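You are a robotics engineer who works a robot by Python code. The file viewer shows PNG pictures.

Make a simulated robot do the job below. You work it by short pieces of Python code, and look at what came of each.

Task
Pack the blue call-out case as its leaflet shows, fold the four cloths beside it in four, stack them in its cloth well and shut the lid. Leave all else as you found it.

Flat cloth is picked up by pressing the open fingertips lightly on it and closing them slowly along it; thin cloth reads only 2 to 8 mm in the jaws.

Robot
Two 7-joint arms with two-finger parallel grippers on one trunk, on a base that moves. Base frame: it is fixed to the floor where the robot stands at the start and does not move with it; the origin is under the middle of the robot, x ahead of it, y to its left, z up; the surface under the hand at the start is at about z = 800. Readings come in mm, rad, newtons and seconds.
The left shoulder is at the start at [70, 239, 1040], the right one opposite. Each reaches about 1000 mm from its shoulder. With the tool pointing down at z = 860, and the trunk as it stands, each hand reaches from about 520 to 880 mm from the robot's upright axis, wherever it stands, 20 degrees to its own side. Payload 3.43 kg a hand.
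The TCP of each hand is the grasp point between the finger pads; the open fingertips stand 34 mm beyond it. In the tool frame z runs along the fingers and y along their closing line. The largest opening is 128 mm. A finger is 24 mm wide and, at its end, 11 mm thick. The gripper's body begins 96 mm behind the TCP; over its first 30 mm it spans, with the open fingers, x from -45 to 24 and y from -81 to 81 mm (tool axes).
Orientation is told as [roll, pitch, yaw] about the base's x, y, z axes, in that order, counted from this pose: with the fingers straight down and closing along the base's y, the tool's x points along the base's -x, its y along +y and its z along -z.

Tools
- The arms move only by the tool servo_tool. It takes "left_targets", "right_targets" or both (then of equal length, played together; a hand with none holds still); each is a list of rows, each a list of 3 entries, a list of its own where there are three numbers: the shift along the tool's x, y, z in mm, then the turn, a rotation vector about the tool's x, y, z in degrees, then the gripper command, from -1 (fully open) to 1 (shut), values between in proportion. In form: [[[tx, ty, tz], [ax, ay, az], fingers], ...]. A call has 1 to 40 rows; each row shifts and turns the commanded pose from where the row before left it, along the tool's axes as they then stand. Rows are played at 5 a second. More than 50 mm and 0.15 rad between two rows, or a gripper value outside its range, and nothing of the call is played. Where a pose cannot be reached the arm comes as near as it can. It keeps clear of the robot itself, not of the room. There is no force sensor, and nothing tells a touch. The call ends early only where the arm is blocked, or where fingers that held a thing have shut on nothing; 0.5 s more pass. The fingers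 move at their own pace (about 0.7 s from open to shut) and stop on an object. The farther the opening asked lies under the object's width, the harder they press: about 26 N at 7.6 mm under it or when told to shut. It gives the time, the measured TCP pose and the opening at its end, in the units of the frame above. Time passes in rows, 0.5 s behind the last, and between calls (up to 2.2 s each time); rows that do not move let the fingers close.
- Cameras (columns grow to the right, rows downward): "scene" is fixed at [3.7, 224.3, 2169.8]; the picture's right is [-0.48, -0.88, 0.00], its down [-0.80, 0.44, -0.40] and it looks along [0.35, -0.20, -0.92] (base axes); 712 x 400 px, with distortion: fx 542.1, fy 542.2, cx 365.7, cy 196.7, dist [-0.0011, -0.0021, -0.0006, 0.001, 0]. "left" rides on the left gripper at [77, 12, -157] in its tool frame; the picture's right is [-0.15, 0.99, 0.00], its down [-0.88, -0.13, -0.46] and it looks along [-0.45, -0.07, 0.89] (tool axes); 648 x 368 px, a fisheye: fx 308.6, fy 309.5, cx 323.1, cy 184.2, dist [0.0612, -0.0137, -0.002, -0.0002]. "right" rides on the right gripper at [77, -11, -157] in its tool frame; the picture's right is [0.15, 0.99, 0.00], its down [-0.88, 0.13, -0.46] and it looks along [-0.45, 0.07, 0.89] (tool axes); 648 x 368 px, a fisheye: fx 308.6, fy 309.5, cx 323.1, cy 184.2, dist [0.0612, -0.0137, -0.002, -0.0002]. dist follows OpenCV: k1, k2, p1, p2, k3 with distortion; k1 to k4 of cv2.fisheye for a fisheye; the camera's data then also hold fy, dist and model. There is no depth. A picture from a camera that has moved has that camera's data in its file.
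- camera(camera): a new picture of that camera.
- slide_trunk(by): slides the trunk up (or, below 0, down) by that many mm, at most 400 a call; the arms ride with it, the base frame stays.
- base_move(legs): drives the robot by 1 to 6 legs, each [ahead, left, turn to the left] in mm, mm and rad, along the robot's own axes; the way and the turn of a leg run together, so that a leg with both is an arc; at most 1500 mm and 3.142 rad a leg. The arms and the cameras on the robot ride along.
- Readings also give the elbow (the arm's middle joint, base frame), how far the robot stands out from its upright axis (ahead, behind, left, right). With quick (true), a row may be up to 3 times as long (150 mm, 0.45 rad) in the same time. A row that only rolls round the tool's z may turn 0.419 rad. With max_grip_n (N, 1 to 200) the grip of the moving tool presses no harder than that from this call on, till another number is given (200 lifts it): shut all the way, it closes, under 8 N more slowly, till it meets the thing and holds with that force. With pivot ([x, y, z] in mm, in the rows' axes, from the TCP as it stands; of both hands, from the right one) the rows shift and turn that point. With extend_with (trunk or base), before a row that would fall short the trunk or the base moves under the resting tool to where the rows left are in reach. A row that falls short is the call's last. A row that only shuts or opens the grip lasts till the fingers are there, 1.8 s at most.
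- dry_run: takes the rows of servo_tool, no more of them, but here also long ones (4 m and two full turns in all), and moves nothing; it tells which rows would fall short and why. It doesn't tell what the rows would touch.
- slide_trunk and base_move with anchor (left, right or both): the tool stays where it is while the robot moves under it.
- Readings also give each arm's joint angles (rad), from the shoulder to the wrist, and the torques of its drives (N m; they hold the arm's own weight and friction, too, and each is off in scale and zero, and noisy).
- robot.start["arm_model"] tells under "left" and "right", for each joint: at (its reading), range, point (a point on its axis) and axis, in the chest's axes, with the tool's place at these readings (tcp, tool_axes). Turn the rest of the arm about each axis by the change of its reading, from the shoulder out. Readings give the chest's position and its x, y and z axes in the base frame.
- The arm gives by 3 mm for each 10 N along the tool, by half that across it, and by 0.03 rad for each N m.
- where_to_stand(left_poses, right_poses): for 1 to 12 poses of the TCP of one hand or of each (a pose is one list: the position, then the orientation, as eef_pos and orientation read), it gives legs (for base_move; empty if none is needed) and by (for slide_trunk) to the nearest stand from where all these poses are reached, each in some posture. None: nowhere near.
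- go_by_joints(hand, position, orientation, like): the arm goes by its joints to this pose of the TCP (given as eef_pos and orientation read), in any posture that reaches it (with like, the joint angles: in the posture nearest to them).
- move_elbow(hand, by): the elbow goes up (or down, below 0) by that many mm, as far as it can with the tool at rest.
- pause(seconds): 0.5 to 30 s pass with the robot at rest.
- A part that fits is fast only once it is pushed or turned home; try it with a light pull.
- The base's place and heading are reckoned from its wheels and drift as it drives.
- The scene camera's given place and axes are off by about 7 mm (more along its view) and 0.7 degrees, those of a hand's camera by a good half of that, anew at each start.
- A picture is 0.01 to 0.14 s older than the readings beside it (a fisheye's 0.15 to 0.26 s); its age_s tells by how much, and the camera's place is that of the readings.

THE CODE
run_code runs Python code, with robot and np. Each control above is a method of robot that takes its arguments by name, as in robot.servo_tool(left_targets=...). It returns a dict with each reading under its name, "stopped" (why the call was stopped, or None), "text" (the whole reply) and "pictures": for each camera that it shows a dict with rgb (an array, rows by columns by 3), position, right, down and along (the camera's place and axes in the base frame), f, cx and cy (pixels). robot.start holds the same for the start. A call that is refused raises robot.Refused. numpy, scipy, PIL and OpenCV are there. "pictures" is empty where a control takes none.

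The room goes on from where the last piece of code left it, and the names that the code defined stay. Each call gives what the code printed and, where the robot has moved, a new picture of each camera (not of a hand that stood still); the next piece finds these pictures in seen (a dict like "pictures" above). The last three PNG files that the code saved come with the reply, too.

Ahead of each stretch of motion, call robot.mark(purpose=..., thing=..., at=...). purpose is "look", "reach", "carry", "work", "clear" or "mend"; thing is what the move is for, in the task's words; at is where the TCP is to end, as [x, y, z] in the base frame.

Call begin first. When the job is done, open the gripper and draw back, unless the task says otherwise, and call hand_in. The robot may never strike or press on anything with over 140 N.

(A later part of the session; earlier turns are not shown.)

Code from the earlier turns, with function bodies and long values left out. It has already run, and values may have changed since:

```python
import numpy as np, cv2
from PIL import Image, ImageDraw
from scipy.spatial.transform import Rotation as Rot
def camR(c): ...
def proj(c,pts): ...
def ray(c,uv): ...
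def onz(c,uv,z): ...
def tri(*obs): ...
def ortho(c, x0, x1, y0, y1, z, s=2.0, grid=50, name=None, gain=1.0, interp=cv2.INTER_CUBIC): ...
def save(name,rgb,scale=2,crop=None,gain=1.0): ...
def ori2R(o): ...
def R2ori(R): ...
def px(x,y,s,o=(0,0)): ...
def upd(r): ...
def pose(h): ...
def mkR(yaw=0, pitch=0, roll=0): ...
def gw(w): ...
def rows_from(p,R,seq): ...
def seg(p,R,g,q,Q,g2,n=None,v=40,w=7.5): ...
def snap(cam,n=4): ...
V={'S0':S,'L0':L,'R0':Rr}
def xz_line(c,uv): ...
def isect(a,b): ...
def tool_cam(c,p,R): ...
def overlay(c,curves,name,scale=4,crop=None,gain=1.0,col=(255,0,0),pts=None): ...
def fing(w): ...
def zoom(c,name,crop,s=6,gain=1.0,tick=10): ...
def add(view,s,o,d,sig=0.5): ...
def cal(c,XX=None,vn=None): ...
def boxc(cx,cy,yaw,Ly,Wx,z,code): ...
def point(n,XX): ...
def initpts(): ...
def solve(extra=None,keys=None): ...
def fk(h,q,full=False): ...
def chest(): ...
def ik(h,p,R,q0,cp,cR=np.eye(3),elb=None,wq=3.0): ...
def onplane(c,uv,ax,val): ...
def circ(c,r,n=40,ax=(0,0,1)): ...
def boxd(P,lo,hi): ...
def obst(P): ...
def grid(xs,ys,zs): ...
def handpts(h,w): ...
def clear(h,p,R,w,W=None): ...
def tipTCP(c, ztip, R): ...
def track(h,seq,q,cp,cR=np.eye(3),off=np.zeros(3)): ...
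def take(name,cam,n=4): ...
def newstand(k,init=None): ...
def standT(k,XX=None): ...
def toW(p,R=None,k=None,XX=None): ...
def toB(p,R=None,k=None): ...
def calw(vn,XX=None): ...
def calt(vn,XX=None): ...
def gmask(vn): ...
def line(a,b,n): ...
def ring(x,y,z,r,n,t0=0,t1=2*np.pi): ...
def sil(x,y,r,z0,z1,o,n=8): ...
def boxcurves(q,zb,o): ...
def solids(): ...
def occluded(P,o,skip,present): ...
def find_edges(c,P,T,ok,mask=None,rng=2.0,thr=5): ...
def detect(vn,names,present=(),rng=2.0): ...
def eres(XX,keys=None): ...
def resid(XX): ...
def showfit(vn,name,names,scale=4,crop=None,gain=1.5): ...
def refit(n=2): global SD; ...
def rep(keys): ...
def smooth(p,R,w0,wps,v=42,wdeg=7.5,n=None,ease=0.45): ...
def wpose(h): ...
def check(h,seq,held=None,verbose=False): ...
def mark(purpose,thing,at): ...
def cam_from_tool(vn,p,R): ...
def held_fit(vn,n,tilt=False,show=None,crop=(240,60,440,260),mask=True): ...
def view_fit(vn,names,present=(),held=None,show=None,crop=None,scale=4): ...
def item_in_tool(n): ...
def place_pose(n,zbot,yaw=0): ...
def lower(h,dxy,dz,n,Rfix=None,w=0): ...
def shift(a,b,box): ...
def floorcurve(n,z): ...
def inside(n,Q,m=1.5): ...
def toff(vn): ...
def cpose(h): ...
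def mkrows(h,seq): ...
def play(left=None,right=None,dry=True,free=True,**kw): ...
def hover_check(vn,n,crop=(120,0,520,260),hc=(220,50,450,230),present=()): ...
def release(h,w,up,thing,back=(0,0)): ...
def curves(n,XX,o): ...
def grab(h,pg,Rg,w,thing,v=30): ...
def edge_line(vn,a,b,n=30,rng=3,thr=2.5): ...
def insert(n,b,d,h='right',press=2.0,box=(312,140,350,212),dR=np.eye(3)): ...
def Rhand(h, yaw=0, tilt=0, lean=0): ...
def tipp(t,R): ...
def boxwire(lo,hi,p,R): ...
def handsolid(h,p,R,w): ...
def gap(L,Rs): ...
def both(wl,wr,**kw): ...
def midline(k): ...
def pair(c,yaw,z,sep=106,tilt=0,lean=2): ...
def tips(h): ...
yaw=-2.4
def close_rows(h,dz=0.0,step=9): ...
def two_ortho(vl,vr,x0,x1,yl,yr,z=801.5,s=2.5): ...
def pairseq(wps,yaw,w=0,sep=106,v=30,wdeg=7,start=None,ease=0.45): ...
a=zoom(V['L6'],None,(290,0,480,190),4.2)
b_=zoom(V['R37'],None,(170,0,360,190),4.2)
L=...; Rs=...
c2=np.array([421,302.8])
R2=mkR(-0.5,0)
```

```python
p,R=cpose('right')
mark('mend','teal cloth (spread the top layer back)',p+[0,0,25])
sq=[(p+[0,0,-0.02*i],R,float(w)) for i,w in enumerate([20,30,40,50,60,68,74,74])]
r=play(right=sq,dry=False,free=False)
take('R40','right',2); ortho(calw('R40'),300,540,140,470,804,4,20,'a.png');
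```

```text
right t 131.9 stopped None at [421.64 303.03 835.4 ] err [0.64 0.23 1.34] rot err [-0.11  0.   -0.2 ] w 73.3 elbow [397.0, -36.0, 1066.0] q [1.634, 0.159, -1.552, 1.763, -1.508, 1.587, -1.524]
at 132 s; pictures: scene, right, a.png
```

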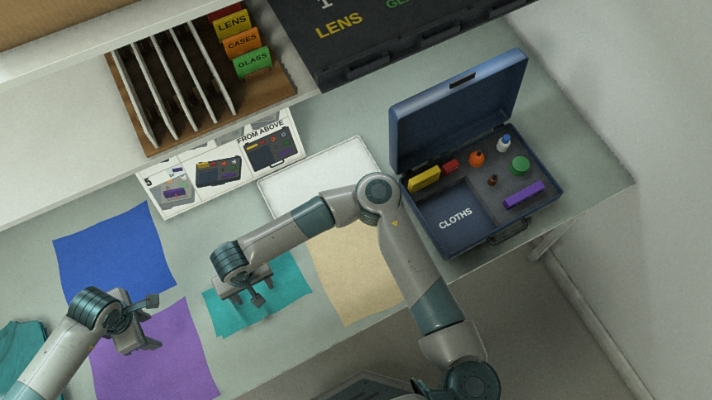

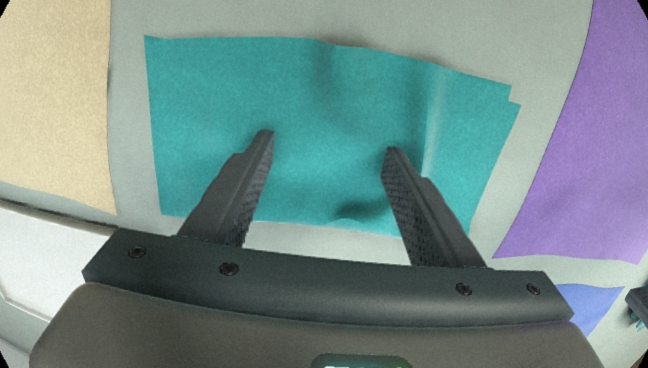

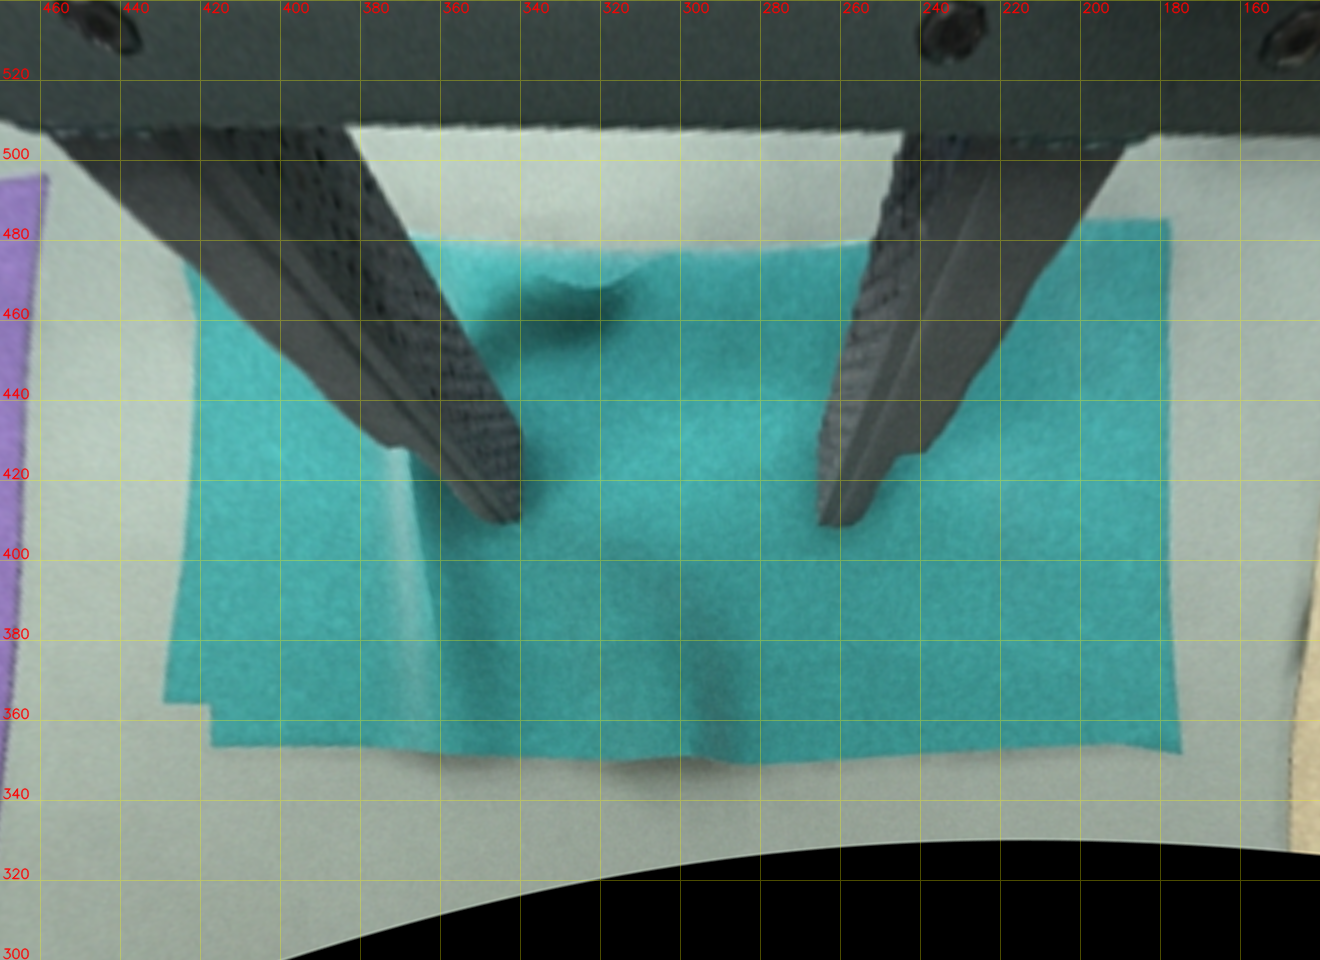

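```python
c3=np.array([470,301.5]); R2=mkR(-0.5,0)
mark('work','teal cloth (gather both layers at the folded edge)',tipp(np.r_[c3,803],R2))
p,R=cpose('right')
sq=smooth(p,R,74,[(p+[4,0,20],R2,72),(tipp([452,302,829],R2),R2,68),(tipp([470,301.5,818],R2),R2,68),(tipp(np.r_[c3,799.5],R2),R2,68)],v=16)
r=play(right=sq,dry=False,free=False); print(tips('right'))
take('R41','right',2); ortho(calw('R41'),300,540,140,470,804,4,20,'a.png');
```

```text
right t 133.7 stopped None at [470.64 302.12 835.5 ] err [0.64 0.62 2.  ] rot err [-0.17  0.17 -0.08] w 67.3 elbow [398.0, -30.0, 1068.0] q [1.641, 0.145, -1.566, 1.602, -1.503, 1.585, -1.674]
[470.54 302.02 801.5 ]
at 134 s; pictures: scene, right, a.png
```

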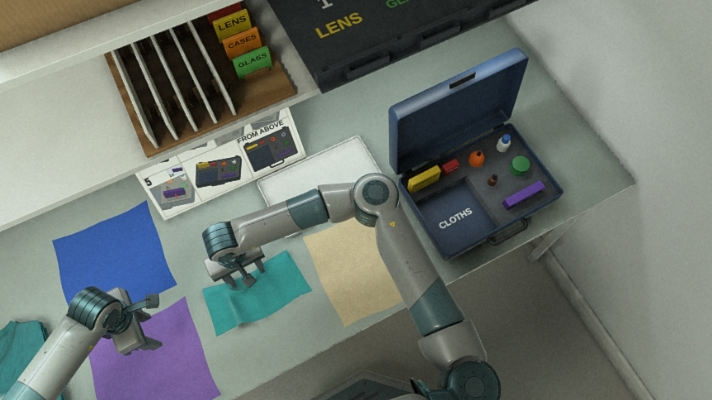

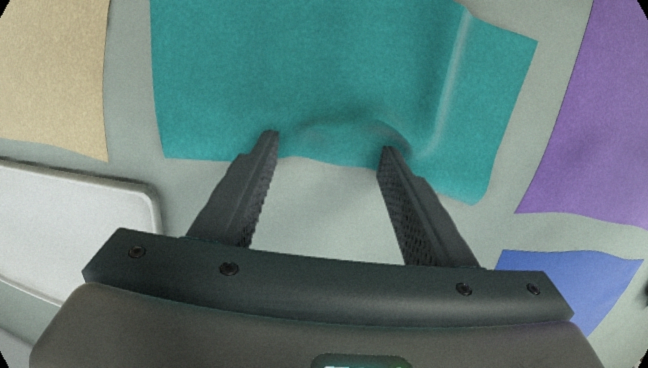

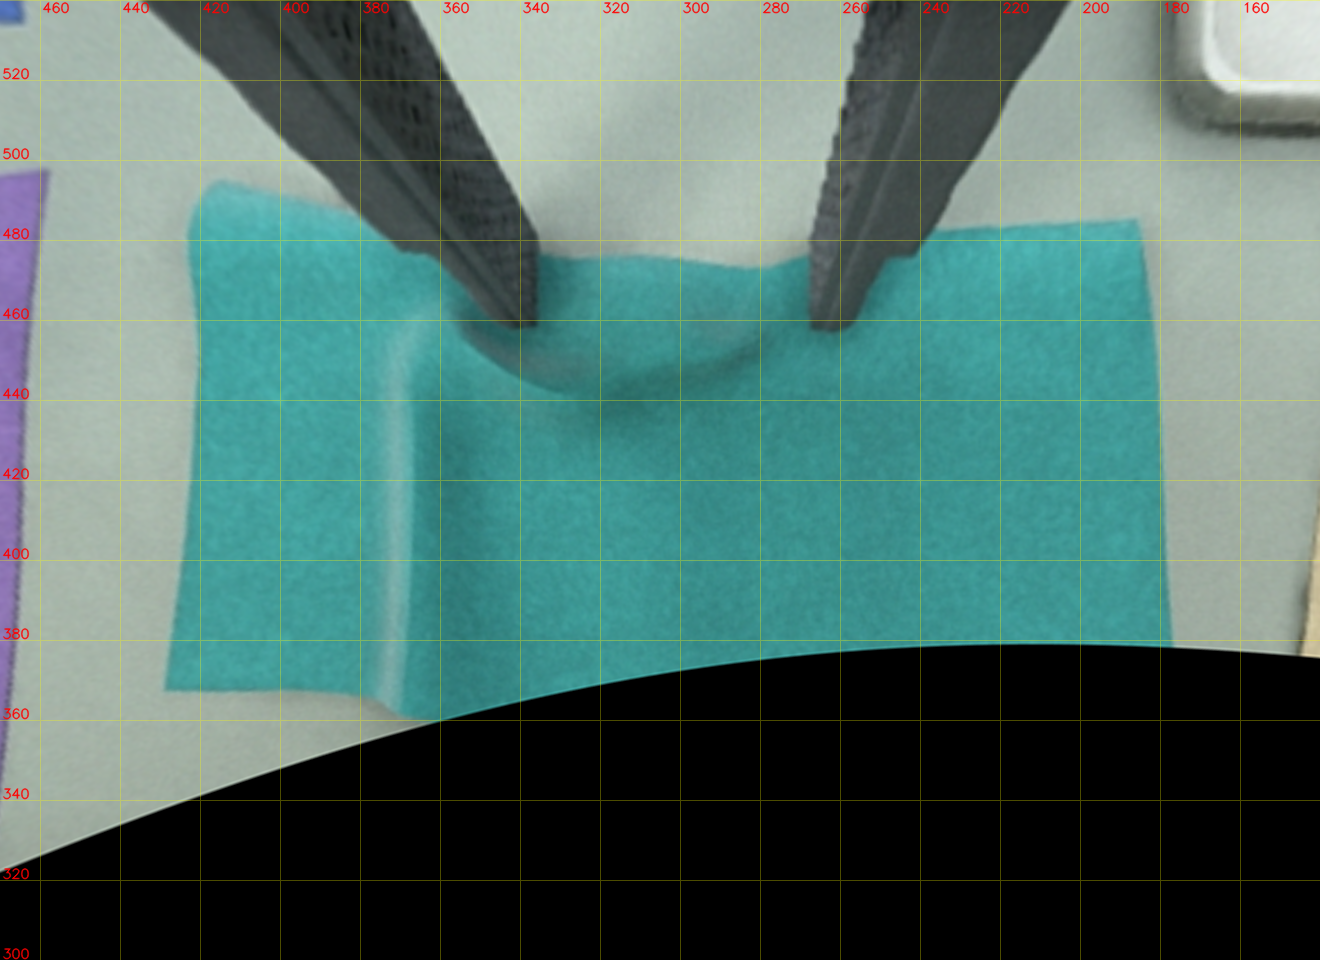

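```python
p,R=cpose('right')
sq=[(p+[0,0,0.05*(i+1)],R,float(w)) for i,w in enumerate([62,56,50,44,38,32])]
r=play(right=sq,dry=False,free=False); print(tips('right'))
take('R42','right',2); ortho(calw('R42'),300,540,140,470,804,4,20,'a.png'); take('S8','scene',3); ortho(calw('S8'),300,540,140,470,803,3,20,'b.png');
```

```text
right t 135.9 stopped None at [470.75 301.22 835.6 ] err [ 0.75 -0.28  1.8 ] rot err [-0.52 -0.11 -0.31] w 31.6 elbow [398.0, -30.0, 1068.0] q [1.641, 0.145, -1.569, 1.606, -1.506, 1.587, -1.667]
[470.81 300.91 801.6 ]
at 136 s; pictures: scene, right, a.png, b.png
```

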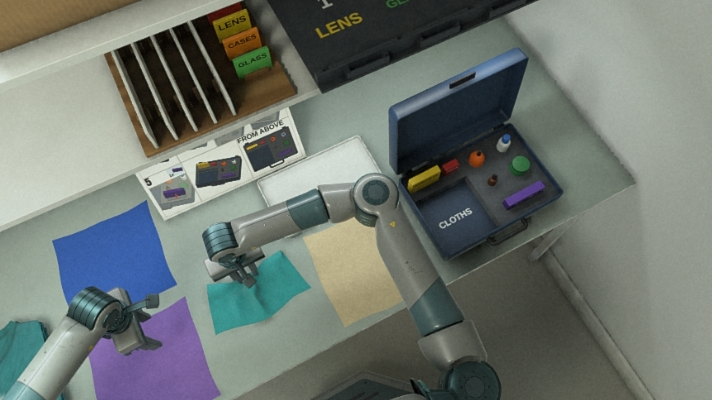

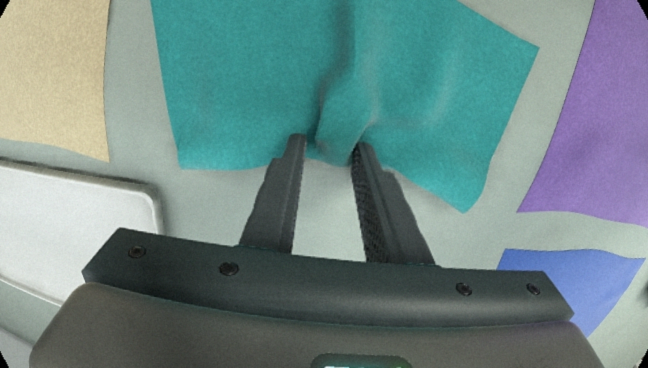

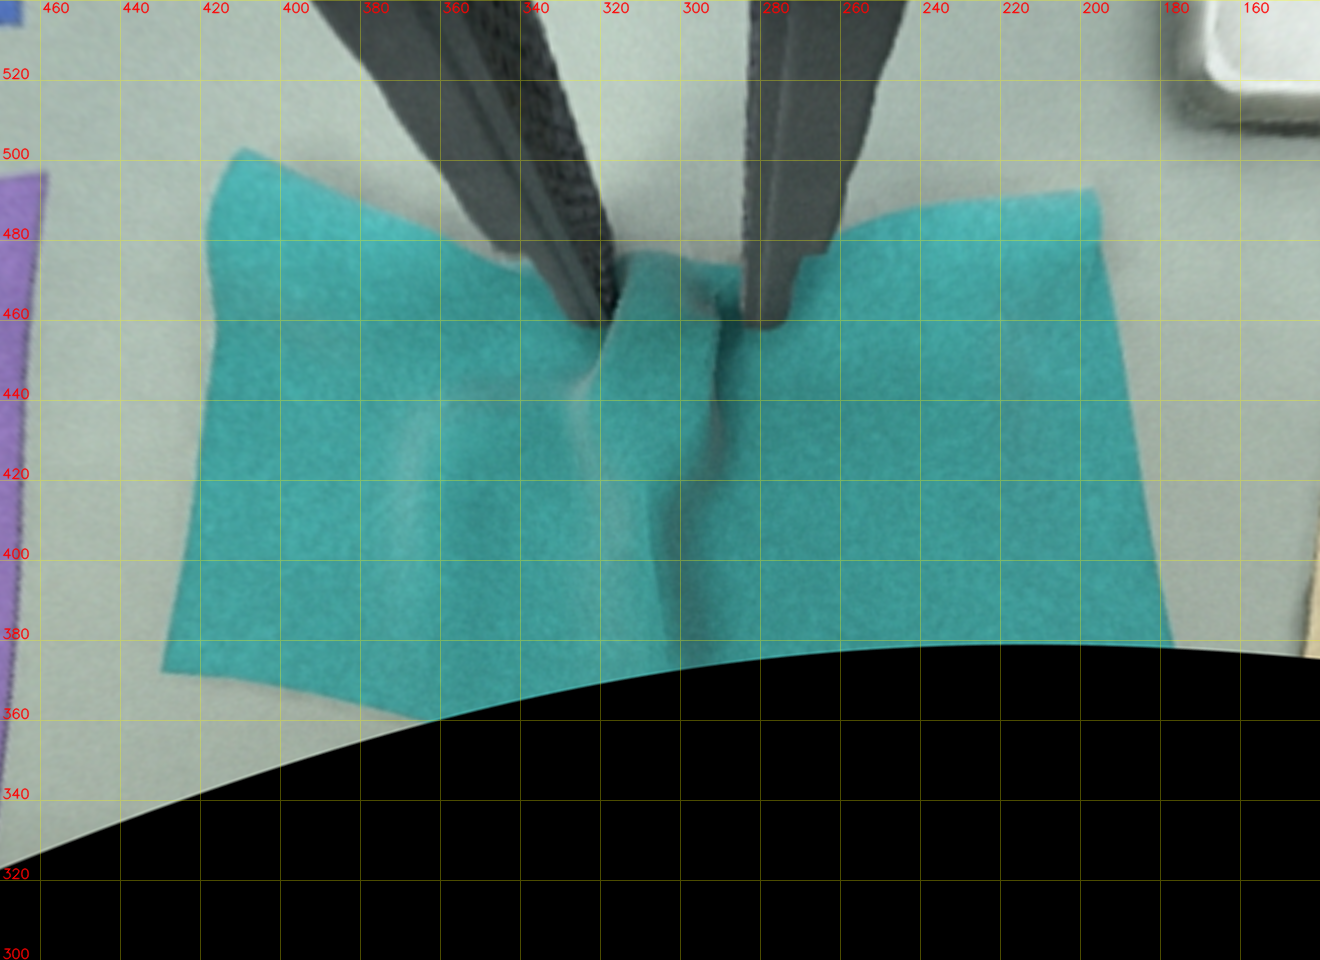

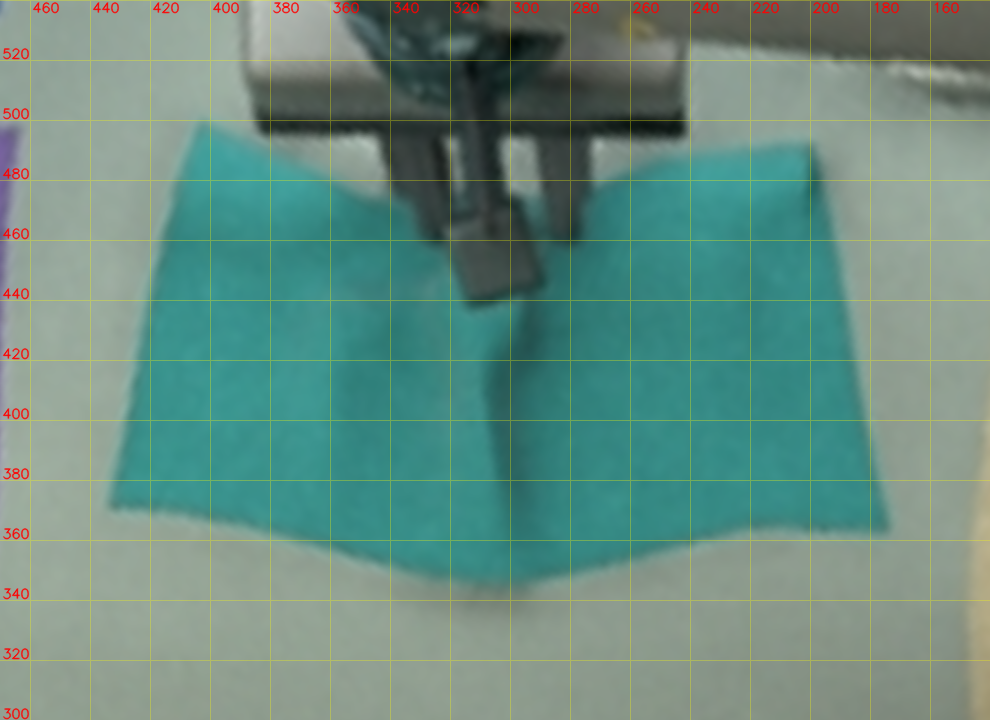

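```python
p,R=cpose('right')
sq=[(p+[0,0,0.05*(i+1)],R,float(w)) for i,w in enumerate([26,20,14,0,0])]
r=play(right=sq,dry=False,free=False); print(tips('right'))
take('R43','right',2); take('S9','scene',3); ortho(calw('S9'),300,540,140,470,803,3,20,'b.png'); zoom(V['R43'],'a.png',(140,0,560,240),3.6,1.2);
```

```text
right t 142.4 stopped None at [470.75 300.82 835.7 ] err [ 0.75 -0.68  1.65] rot err [-0.17 -0.11  0.03] w 4.3 elbow [398.0, -31.0, 1068.0] q [1.641, 0.148, -1.567, 1.607, -1.508, 1.583, -1.67]
[470.82 300.72 801.7 ]
at 142 s; pictures: scene, right, b.png, a.png
```

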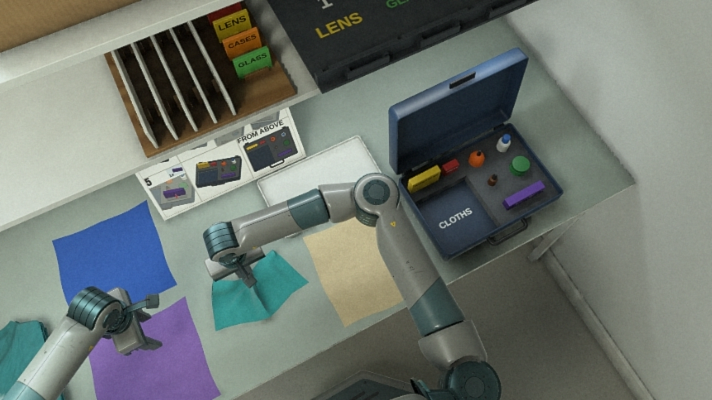

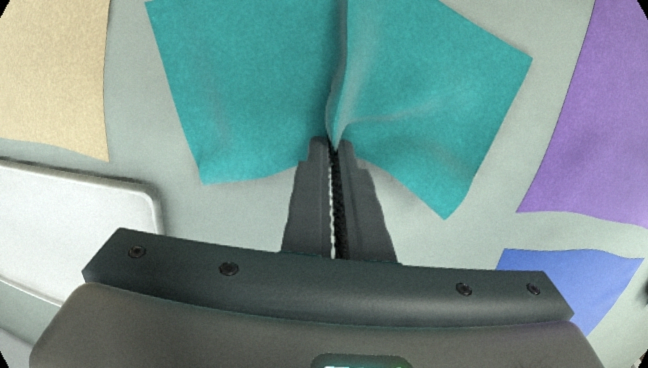

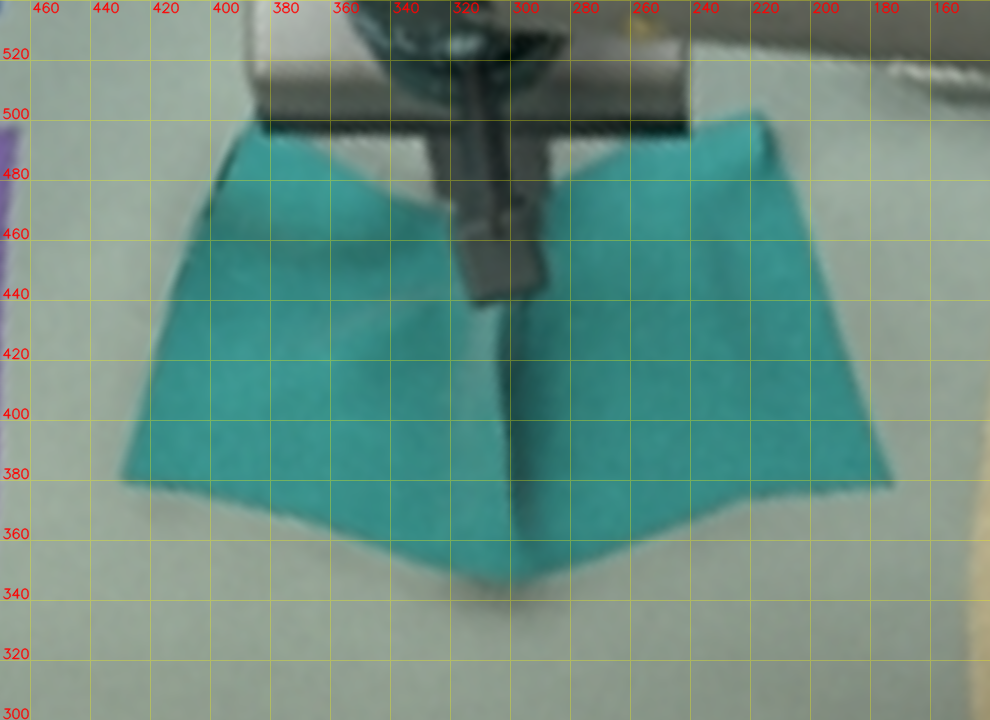

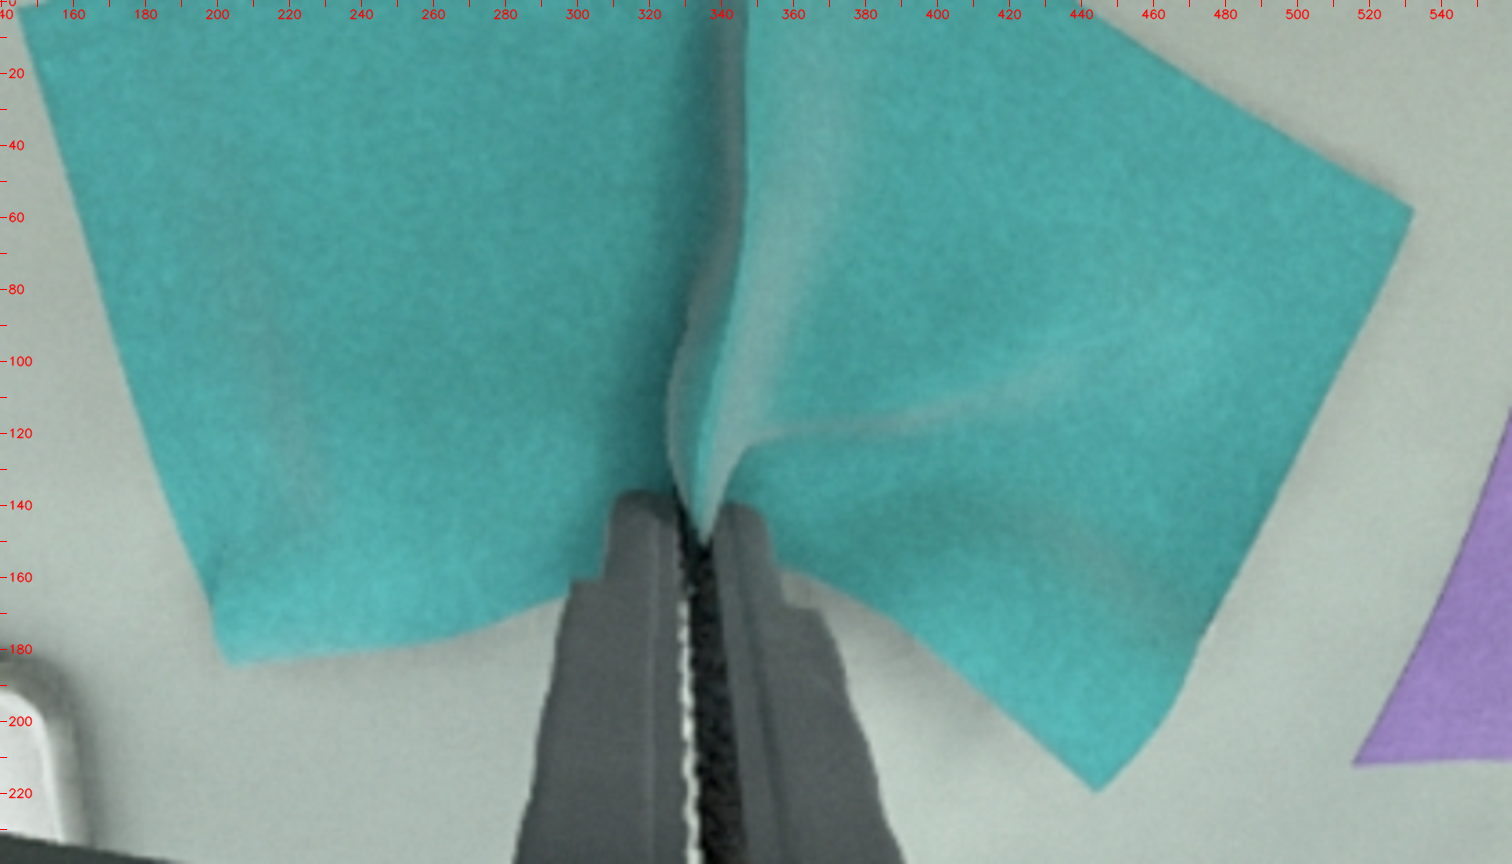

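```python
c4=np.array([424,301.5])
mark('work','teal cloth (take the ridge at its middle)',tipp(np.r_[c4,804.5],R2))
sq=[(tipp([470,301.5,805],R2),R2,8),(tipp([469,301.5,809],R2),R2,30),(tipp([458,301.5,811],R2),R2,40),(tipp([438,301.5,811],R2),R2,40),(tipp([426,301.5,808],R2),R2,40),(tipp(np.r_[c4,805],R2),R2,40)]
sq[0]=(sq[0][0],R2,0)
r=play(right=sq,dry=False,free=False); print(tips('right'))
take('R44','right',2); take('S10','scene',3); ortho(calw('S10'),300,540,140,470,803,3,20,'b.png'); zoom(V['R44'],'a.png',(140,0,560,260),3.6,1.2);
```

```text
right t 144.1 stopped None at [424.14 302.04 838.9 ] err [ 0.14  0.54 -0.1 ] rot err [-0.29 -0.11 -0.08] w 39.8 elbow [397.0, -36.0, 1071.0] q [1.648, 0.161, -1.559, 1.758, -1.497, 1.585, -1.532]
[424.21 301.87 804.9 ]
at 144 s; pictures: scene, right, b.png, a.png
```

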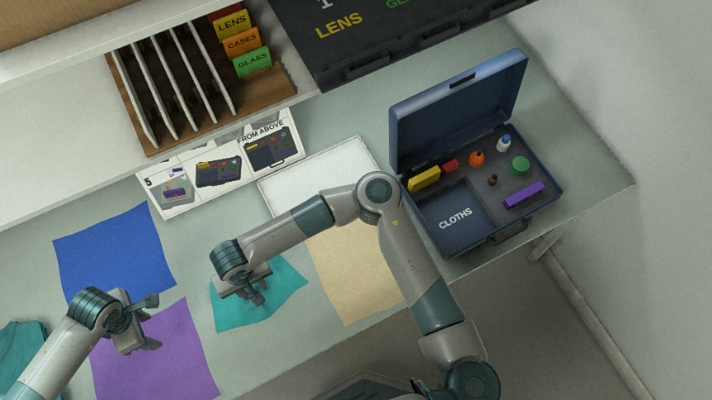

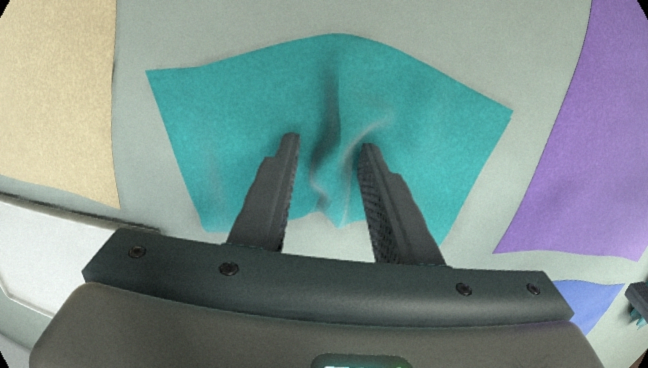

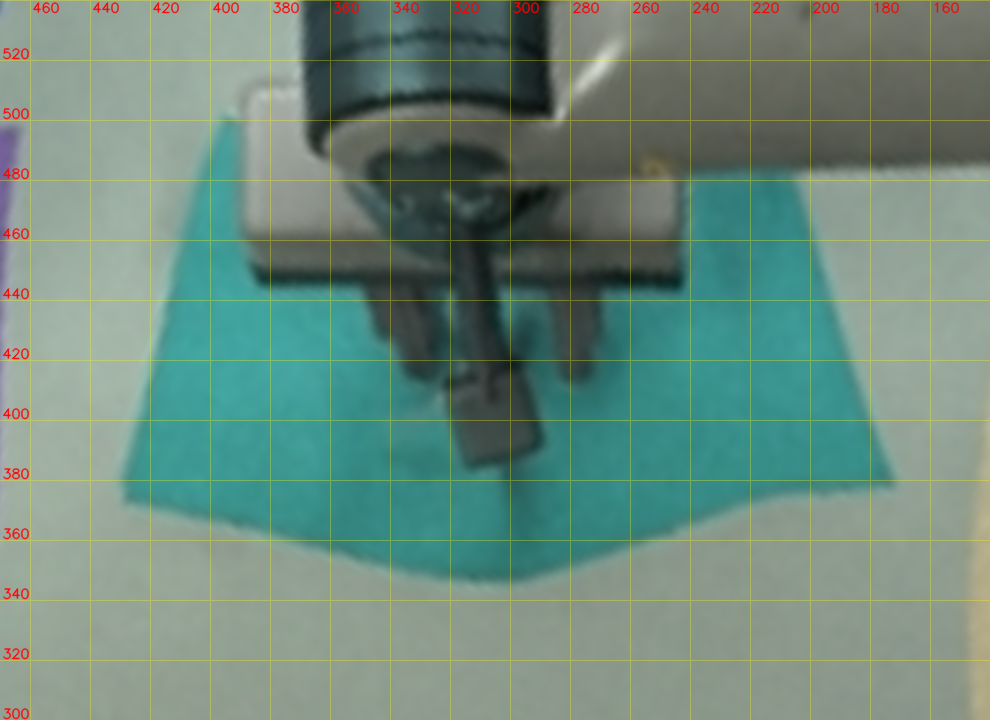

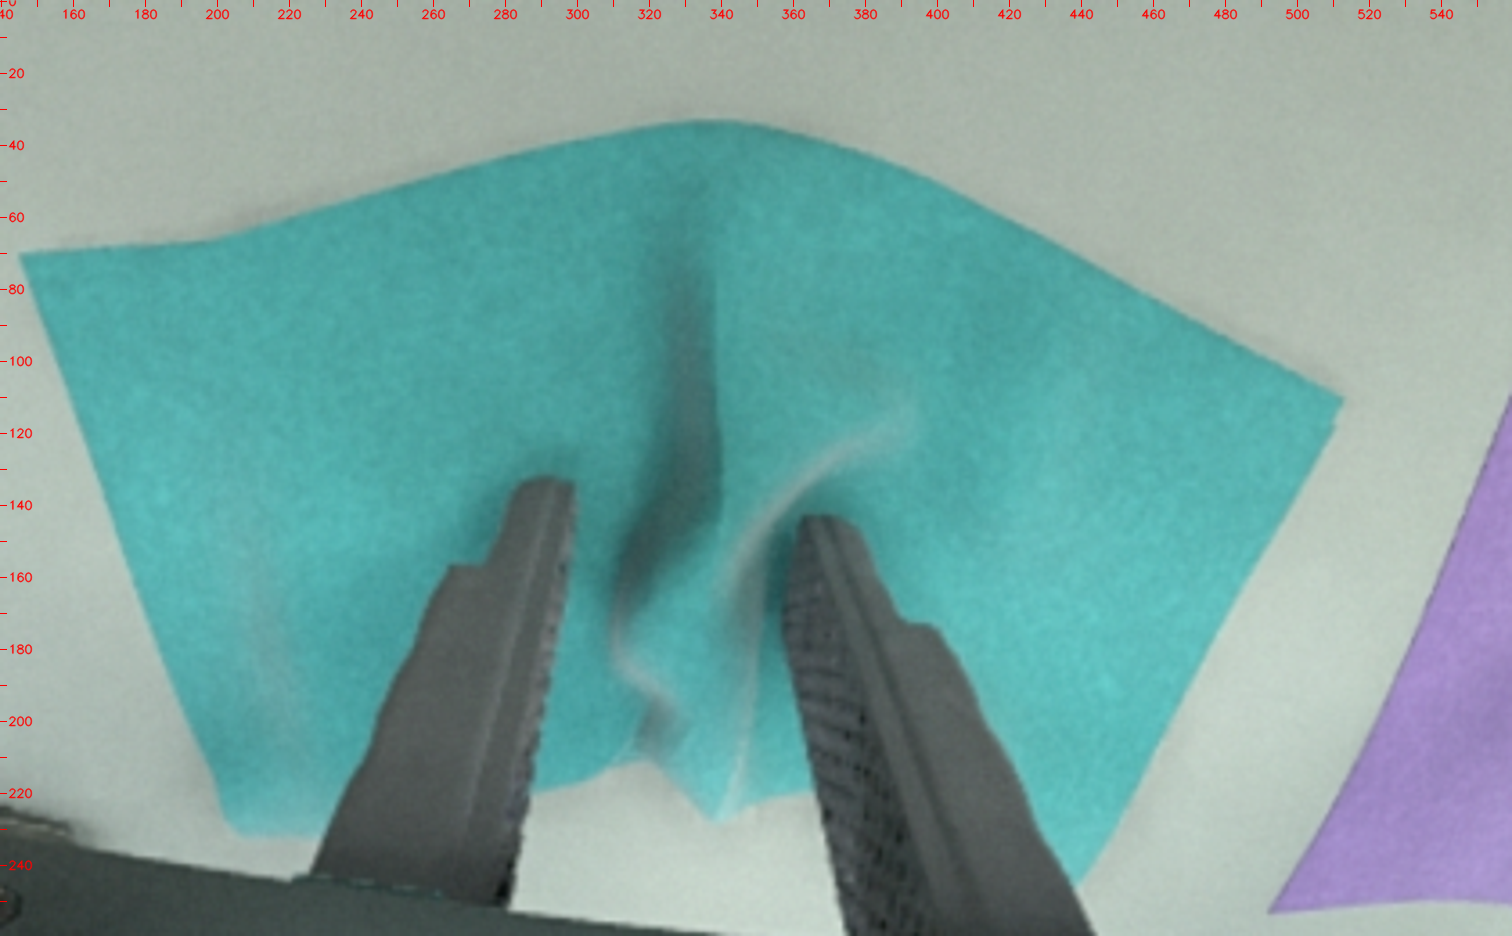

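```python
sq=[(tipp([428,302,z],R2),R2,float(w)) for z,w in[(804,36),(803.4,28),(803.3,20),(803.25,14),(803.2,0)]]; sq.append((sq[-1][0],R2,0))
r=play(right=sq,dry=False,free=False); print(tips('right'))
take('R45','right',2); zoom(V['R45'],'a.png',(140,0,560,260),3.6,1.2);
```

```text
right t 146.5 stopped None at [428.64 302.56 837.5 ] err [0.64 0.56 0.3 ] rot err [-0.11  0.    0.03] w 1.9 elbow [397.0, -36.0, 1070.0] q [1.644, 0.159, -1.559, 1.742, -1.499, 1.583, -1.548]
[428.64 302.49 803.5 ]
at 147 s; pictures: scene, right, a.png
```

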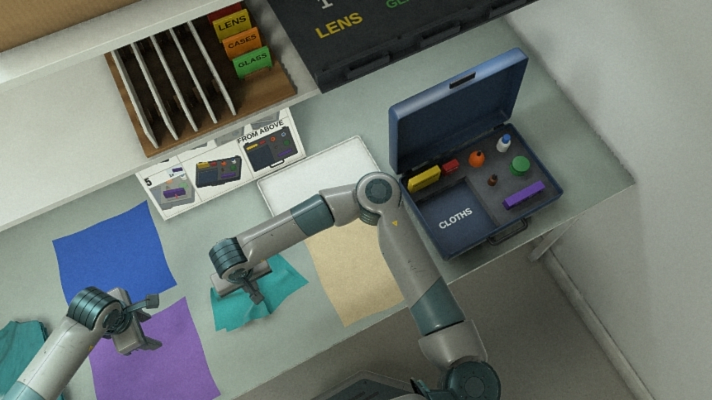

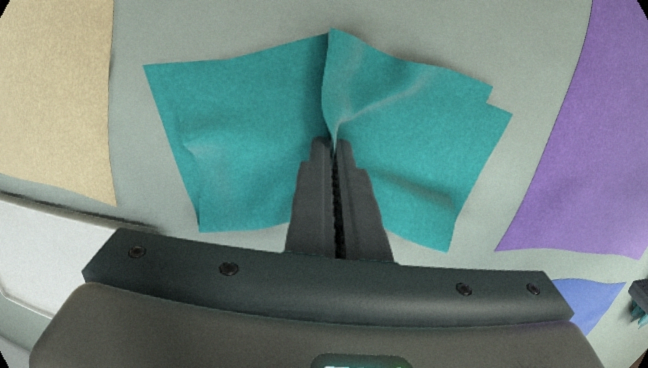

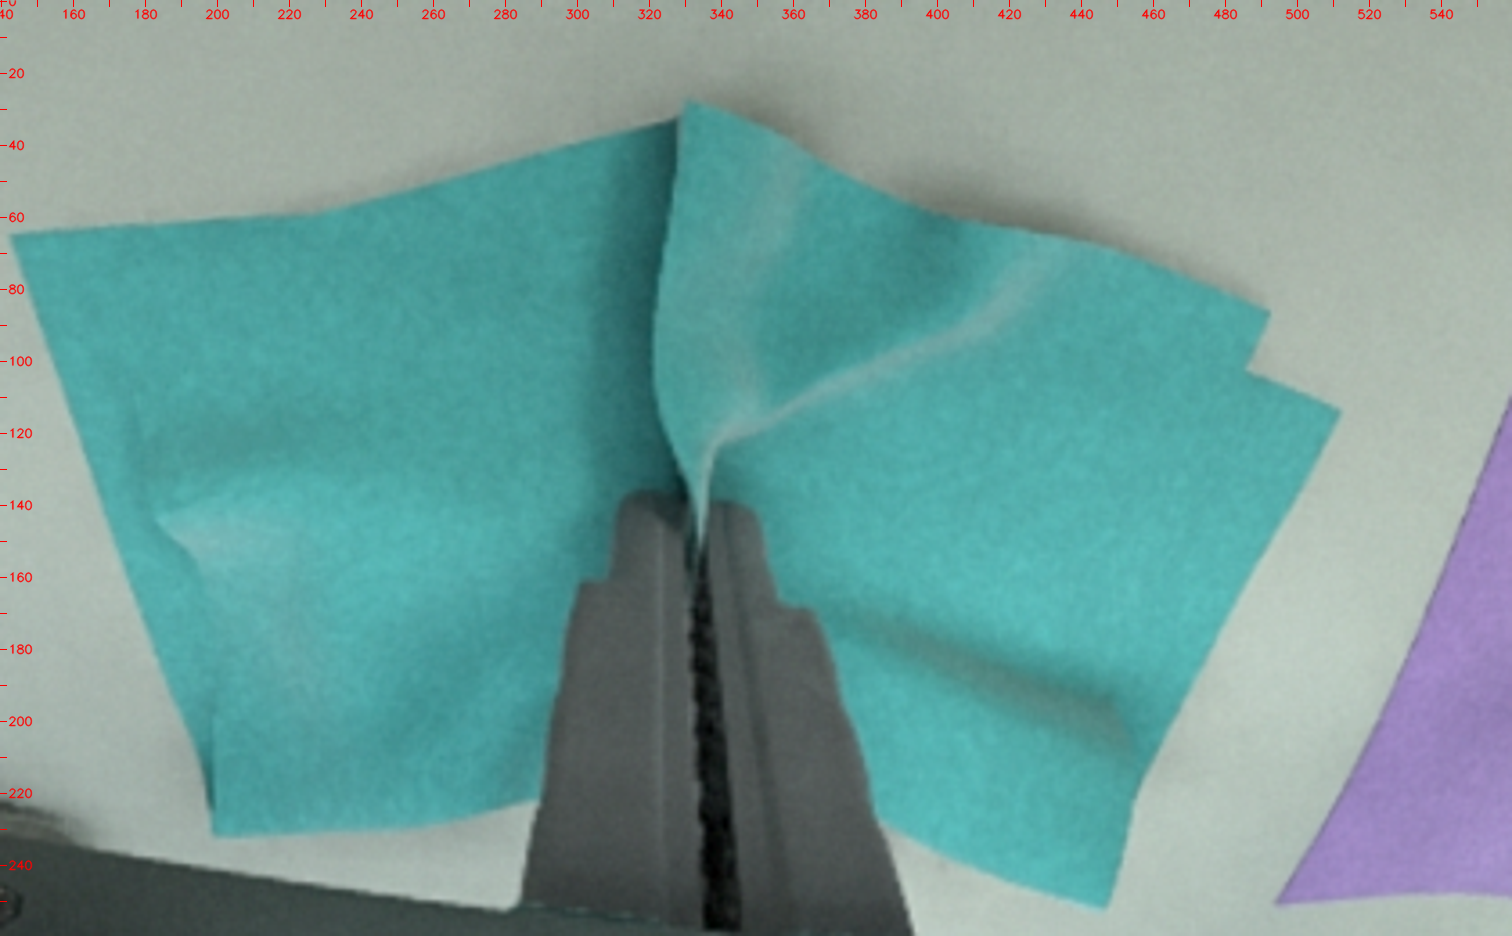

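```python
p,R=cpose('right')
mark('work','teal cloth (second fold)',p+[0,0,130])
r=play(right=smooth(p,R,0,[(p+[0,0,55],R,0)],v=18),dry=False); print(tips('right'))
take('R46','right',2); take('S11','scene',4); zoom(V['S11'],'b.png',(190,230,330,350),8); zoom(V['R46'],'a.png',(140,0,560,260),3.6,1.2);
```

```text
right t 148.0 stopped None at [428.44 302.36 892.1 ] err [ 0.44  0.36 -0.1 ] rot err [-0.11  0.    0.03] w 1.9 elbow [394.0, -35.0, 1102.0] q [1.714, 0.155, -1.499, 1.719, -1.419, 1.642, -1.559]
[428.44 302.29 858.1 ]
at 148 s; pictures: scene, right, b.png, a.png
```

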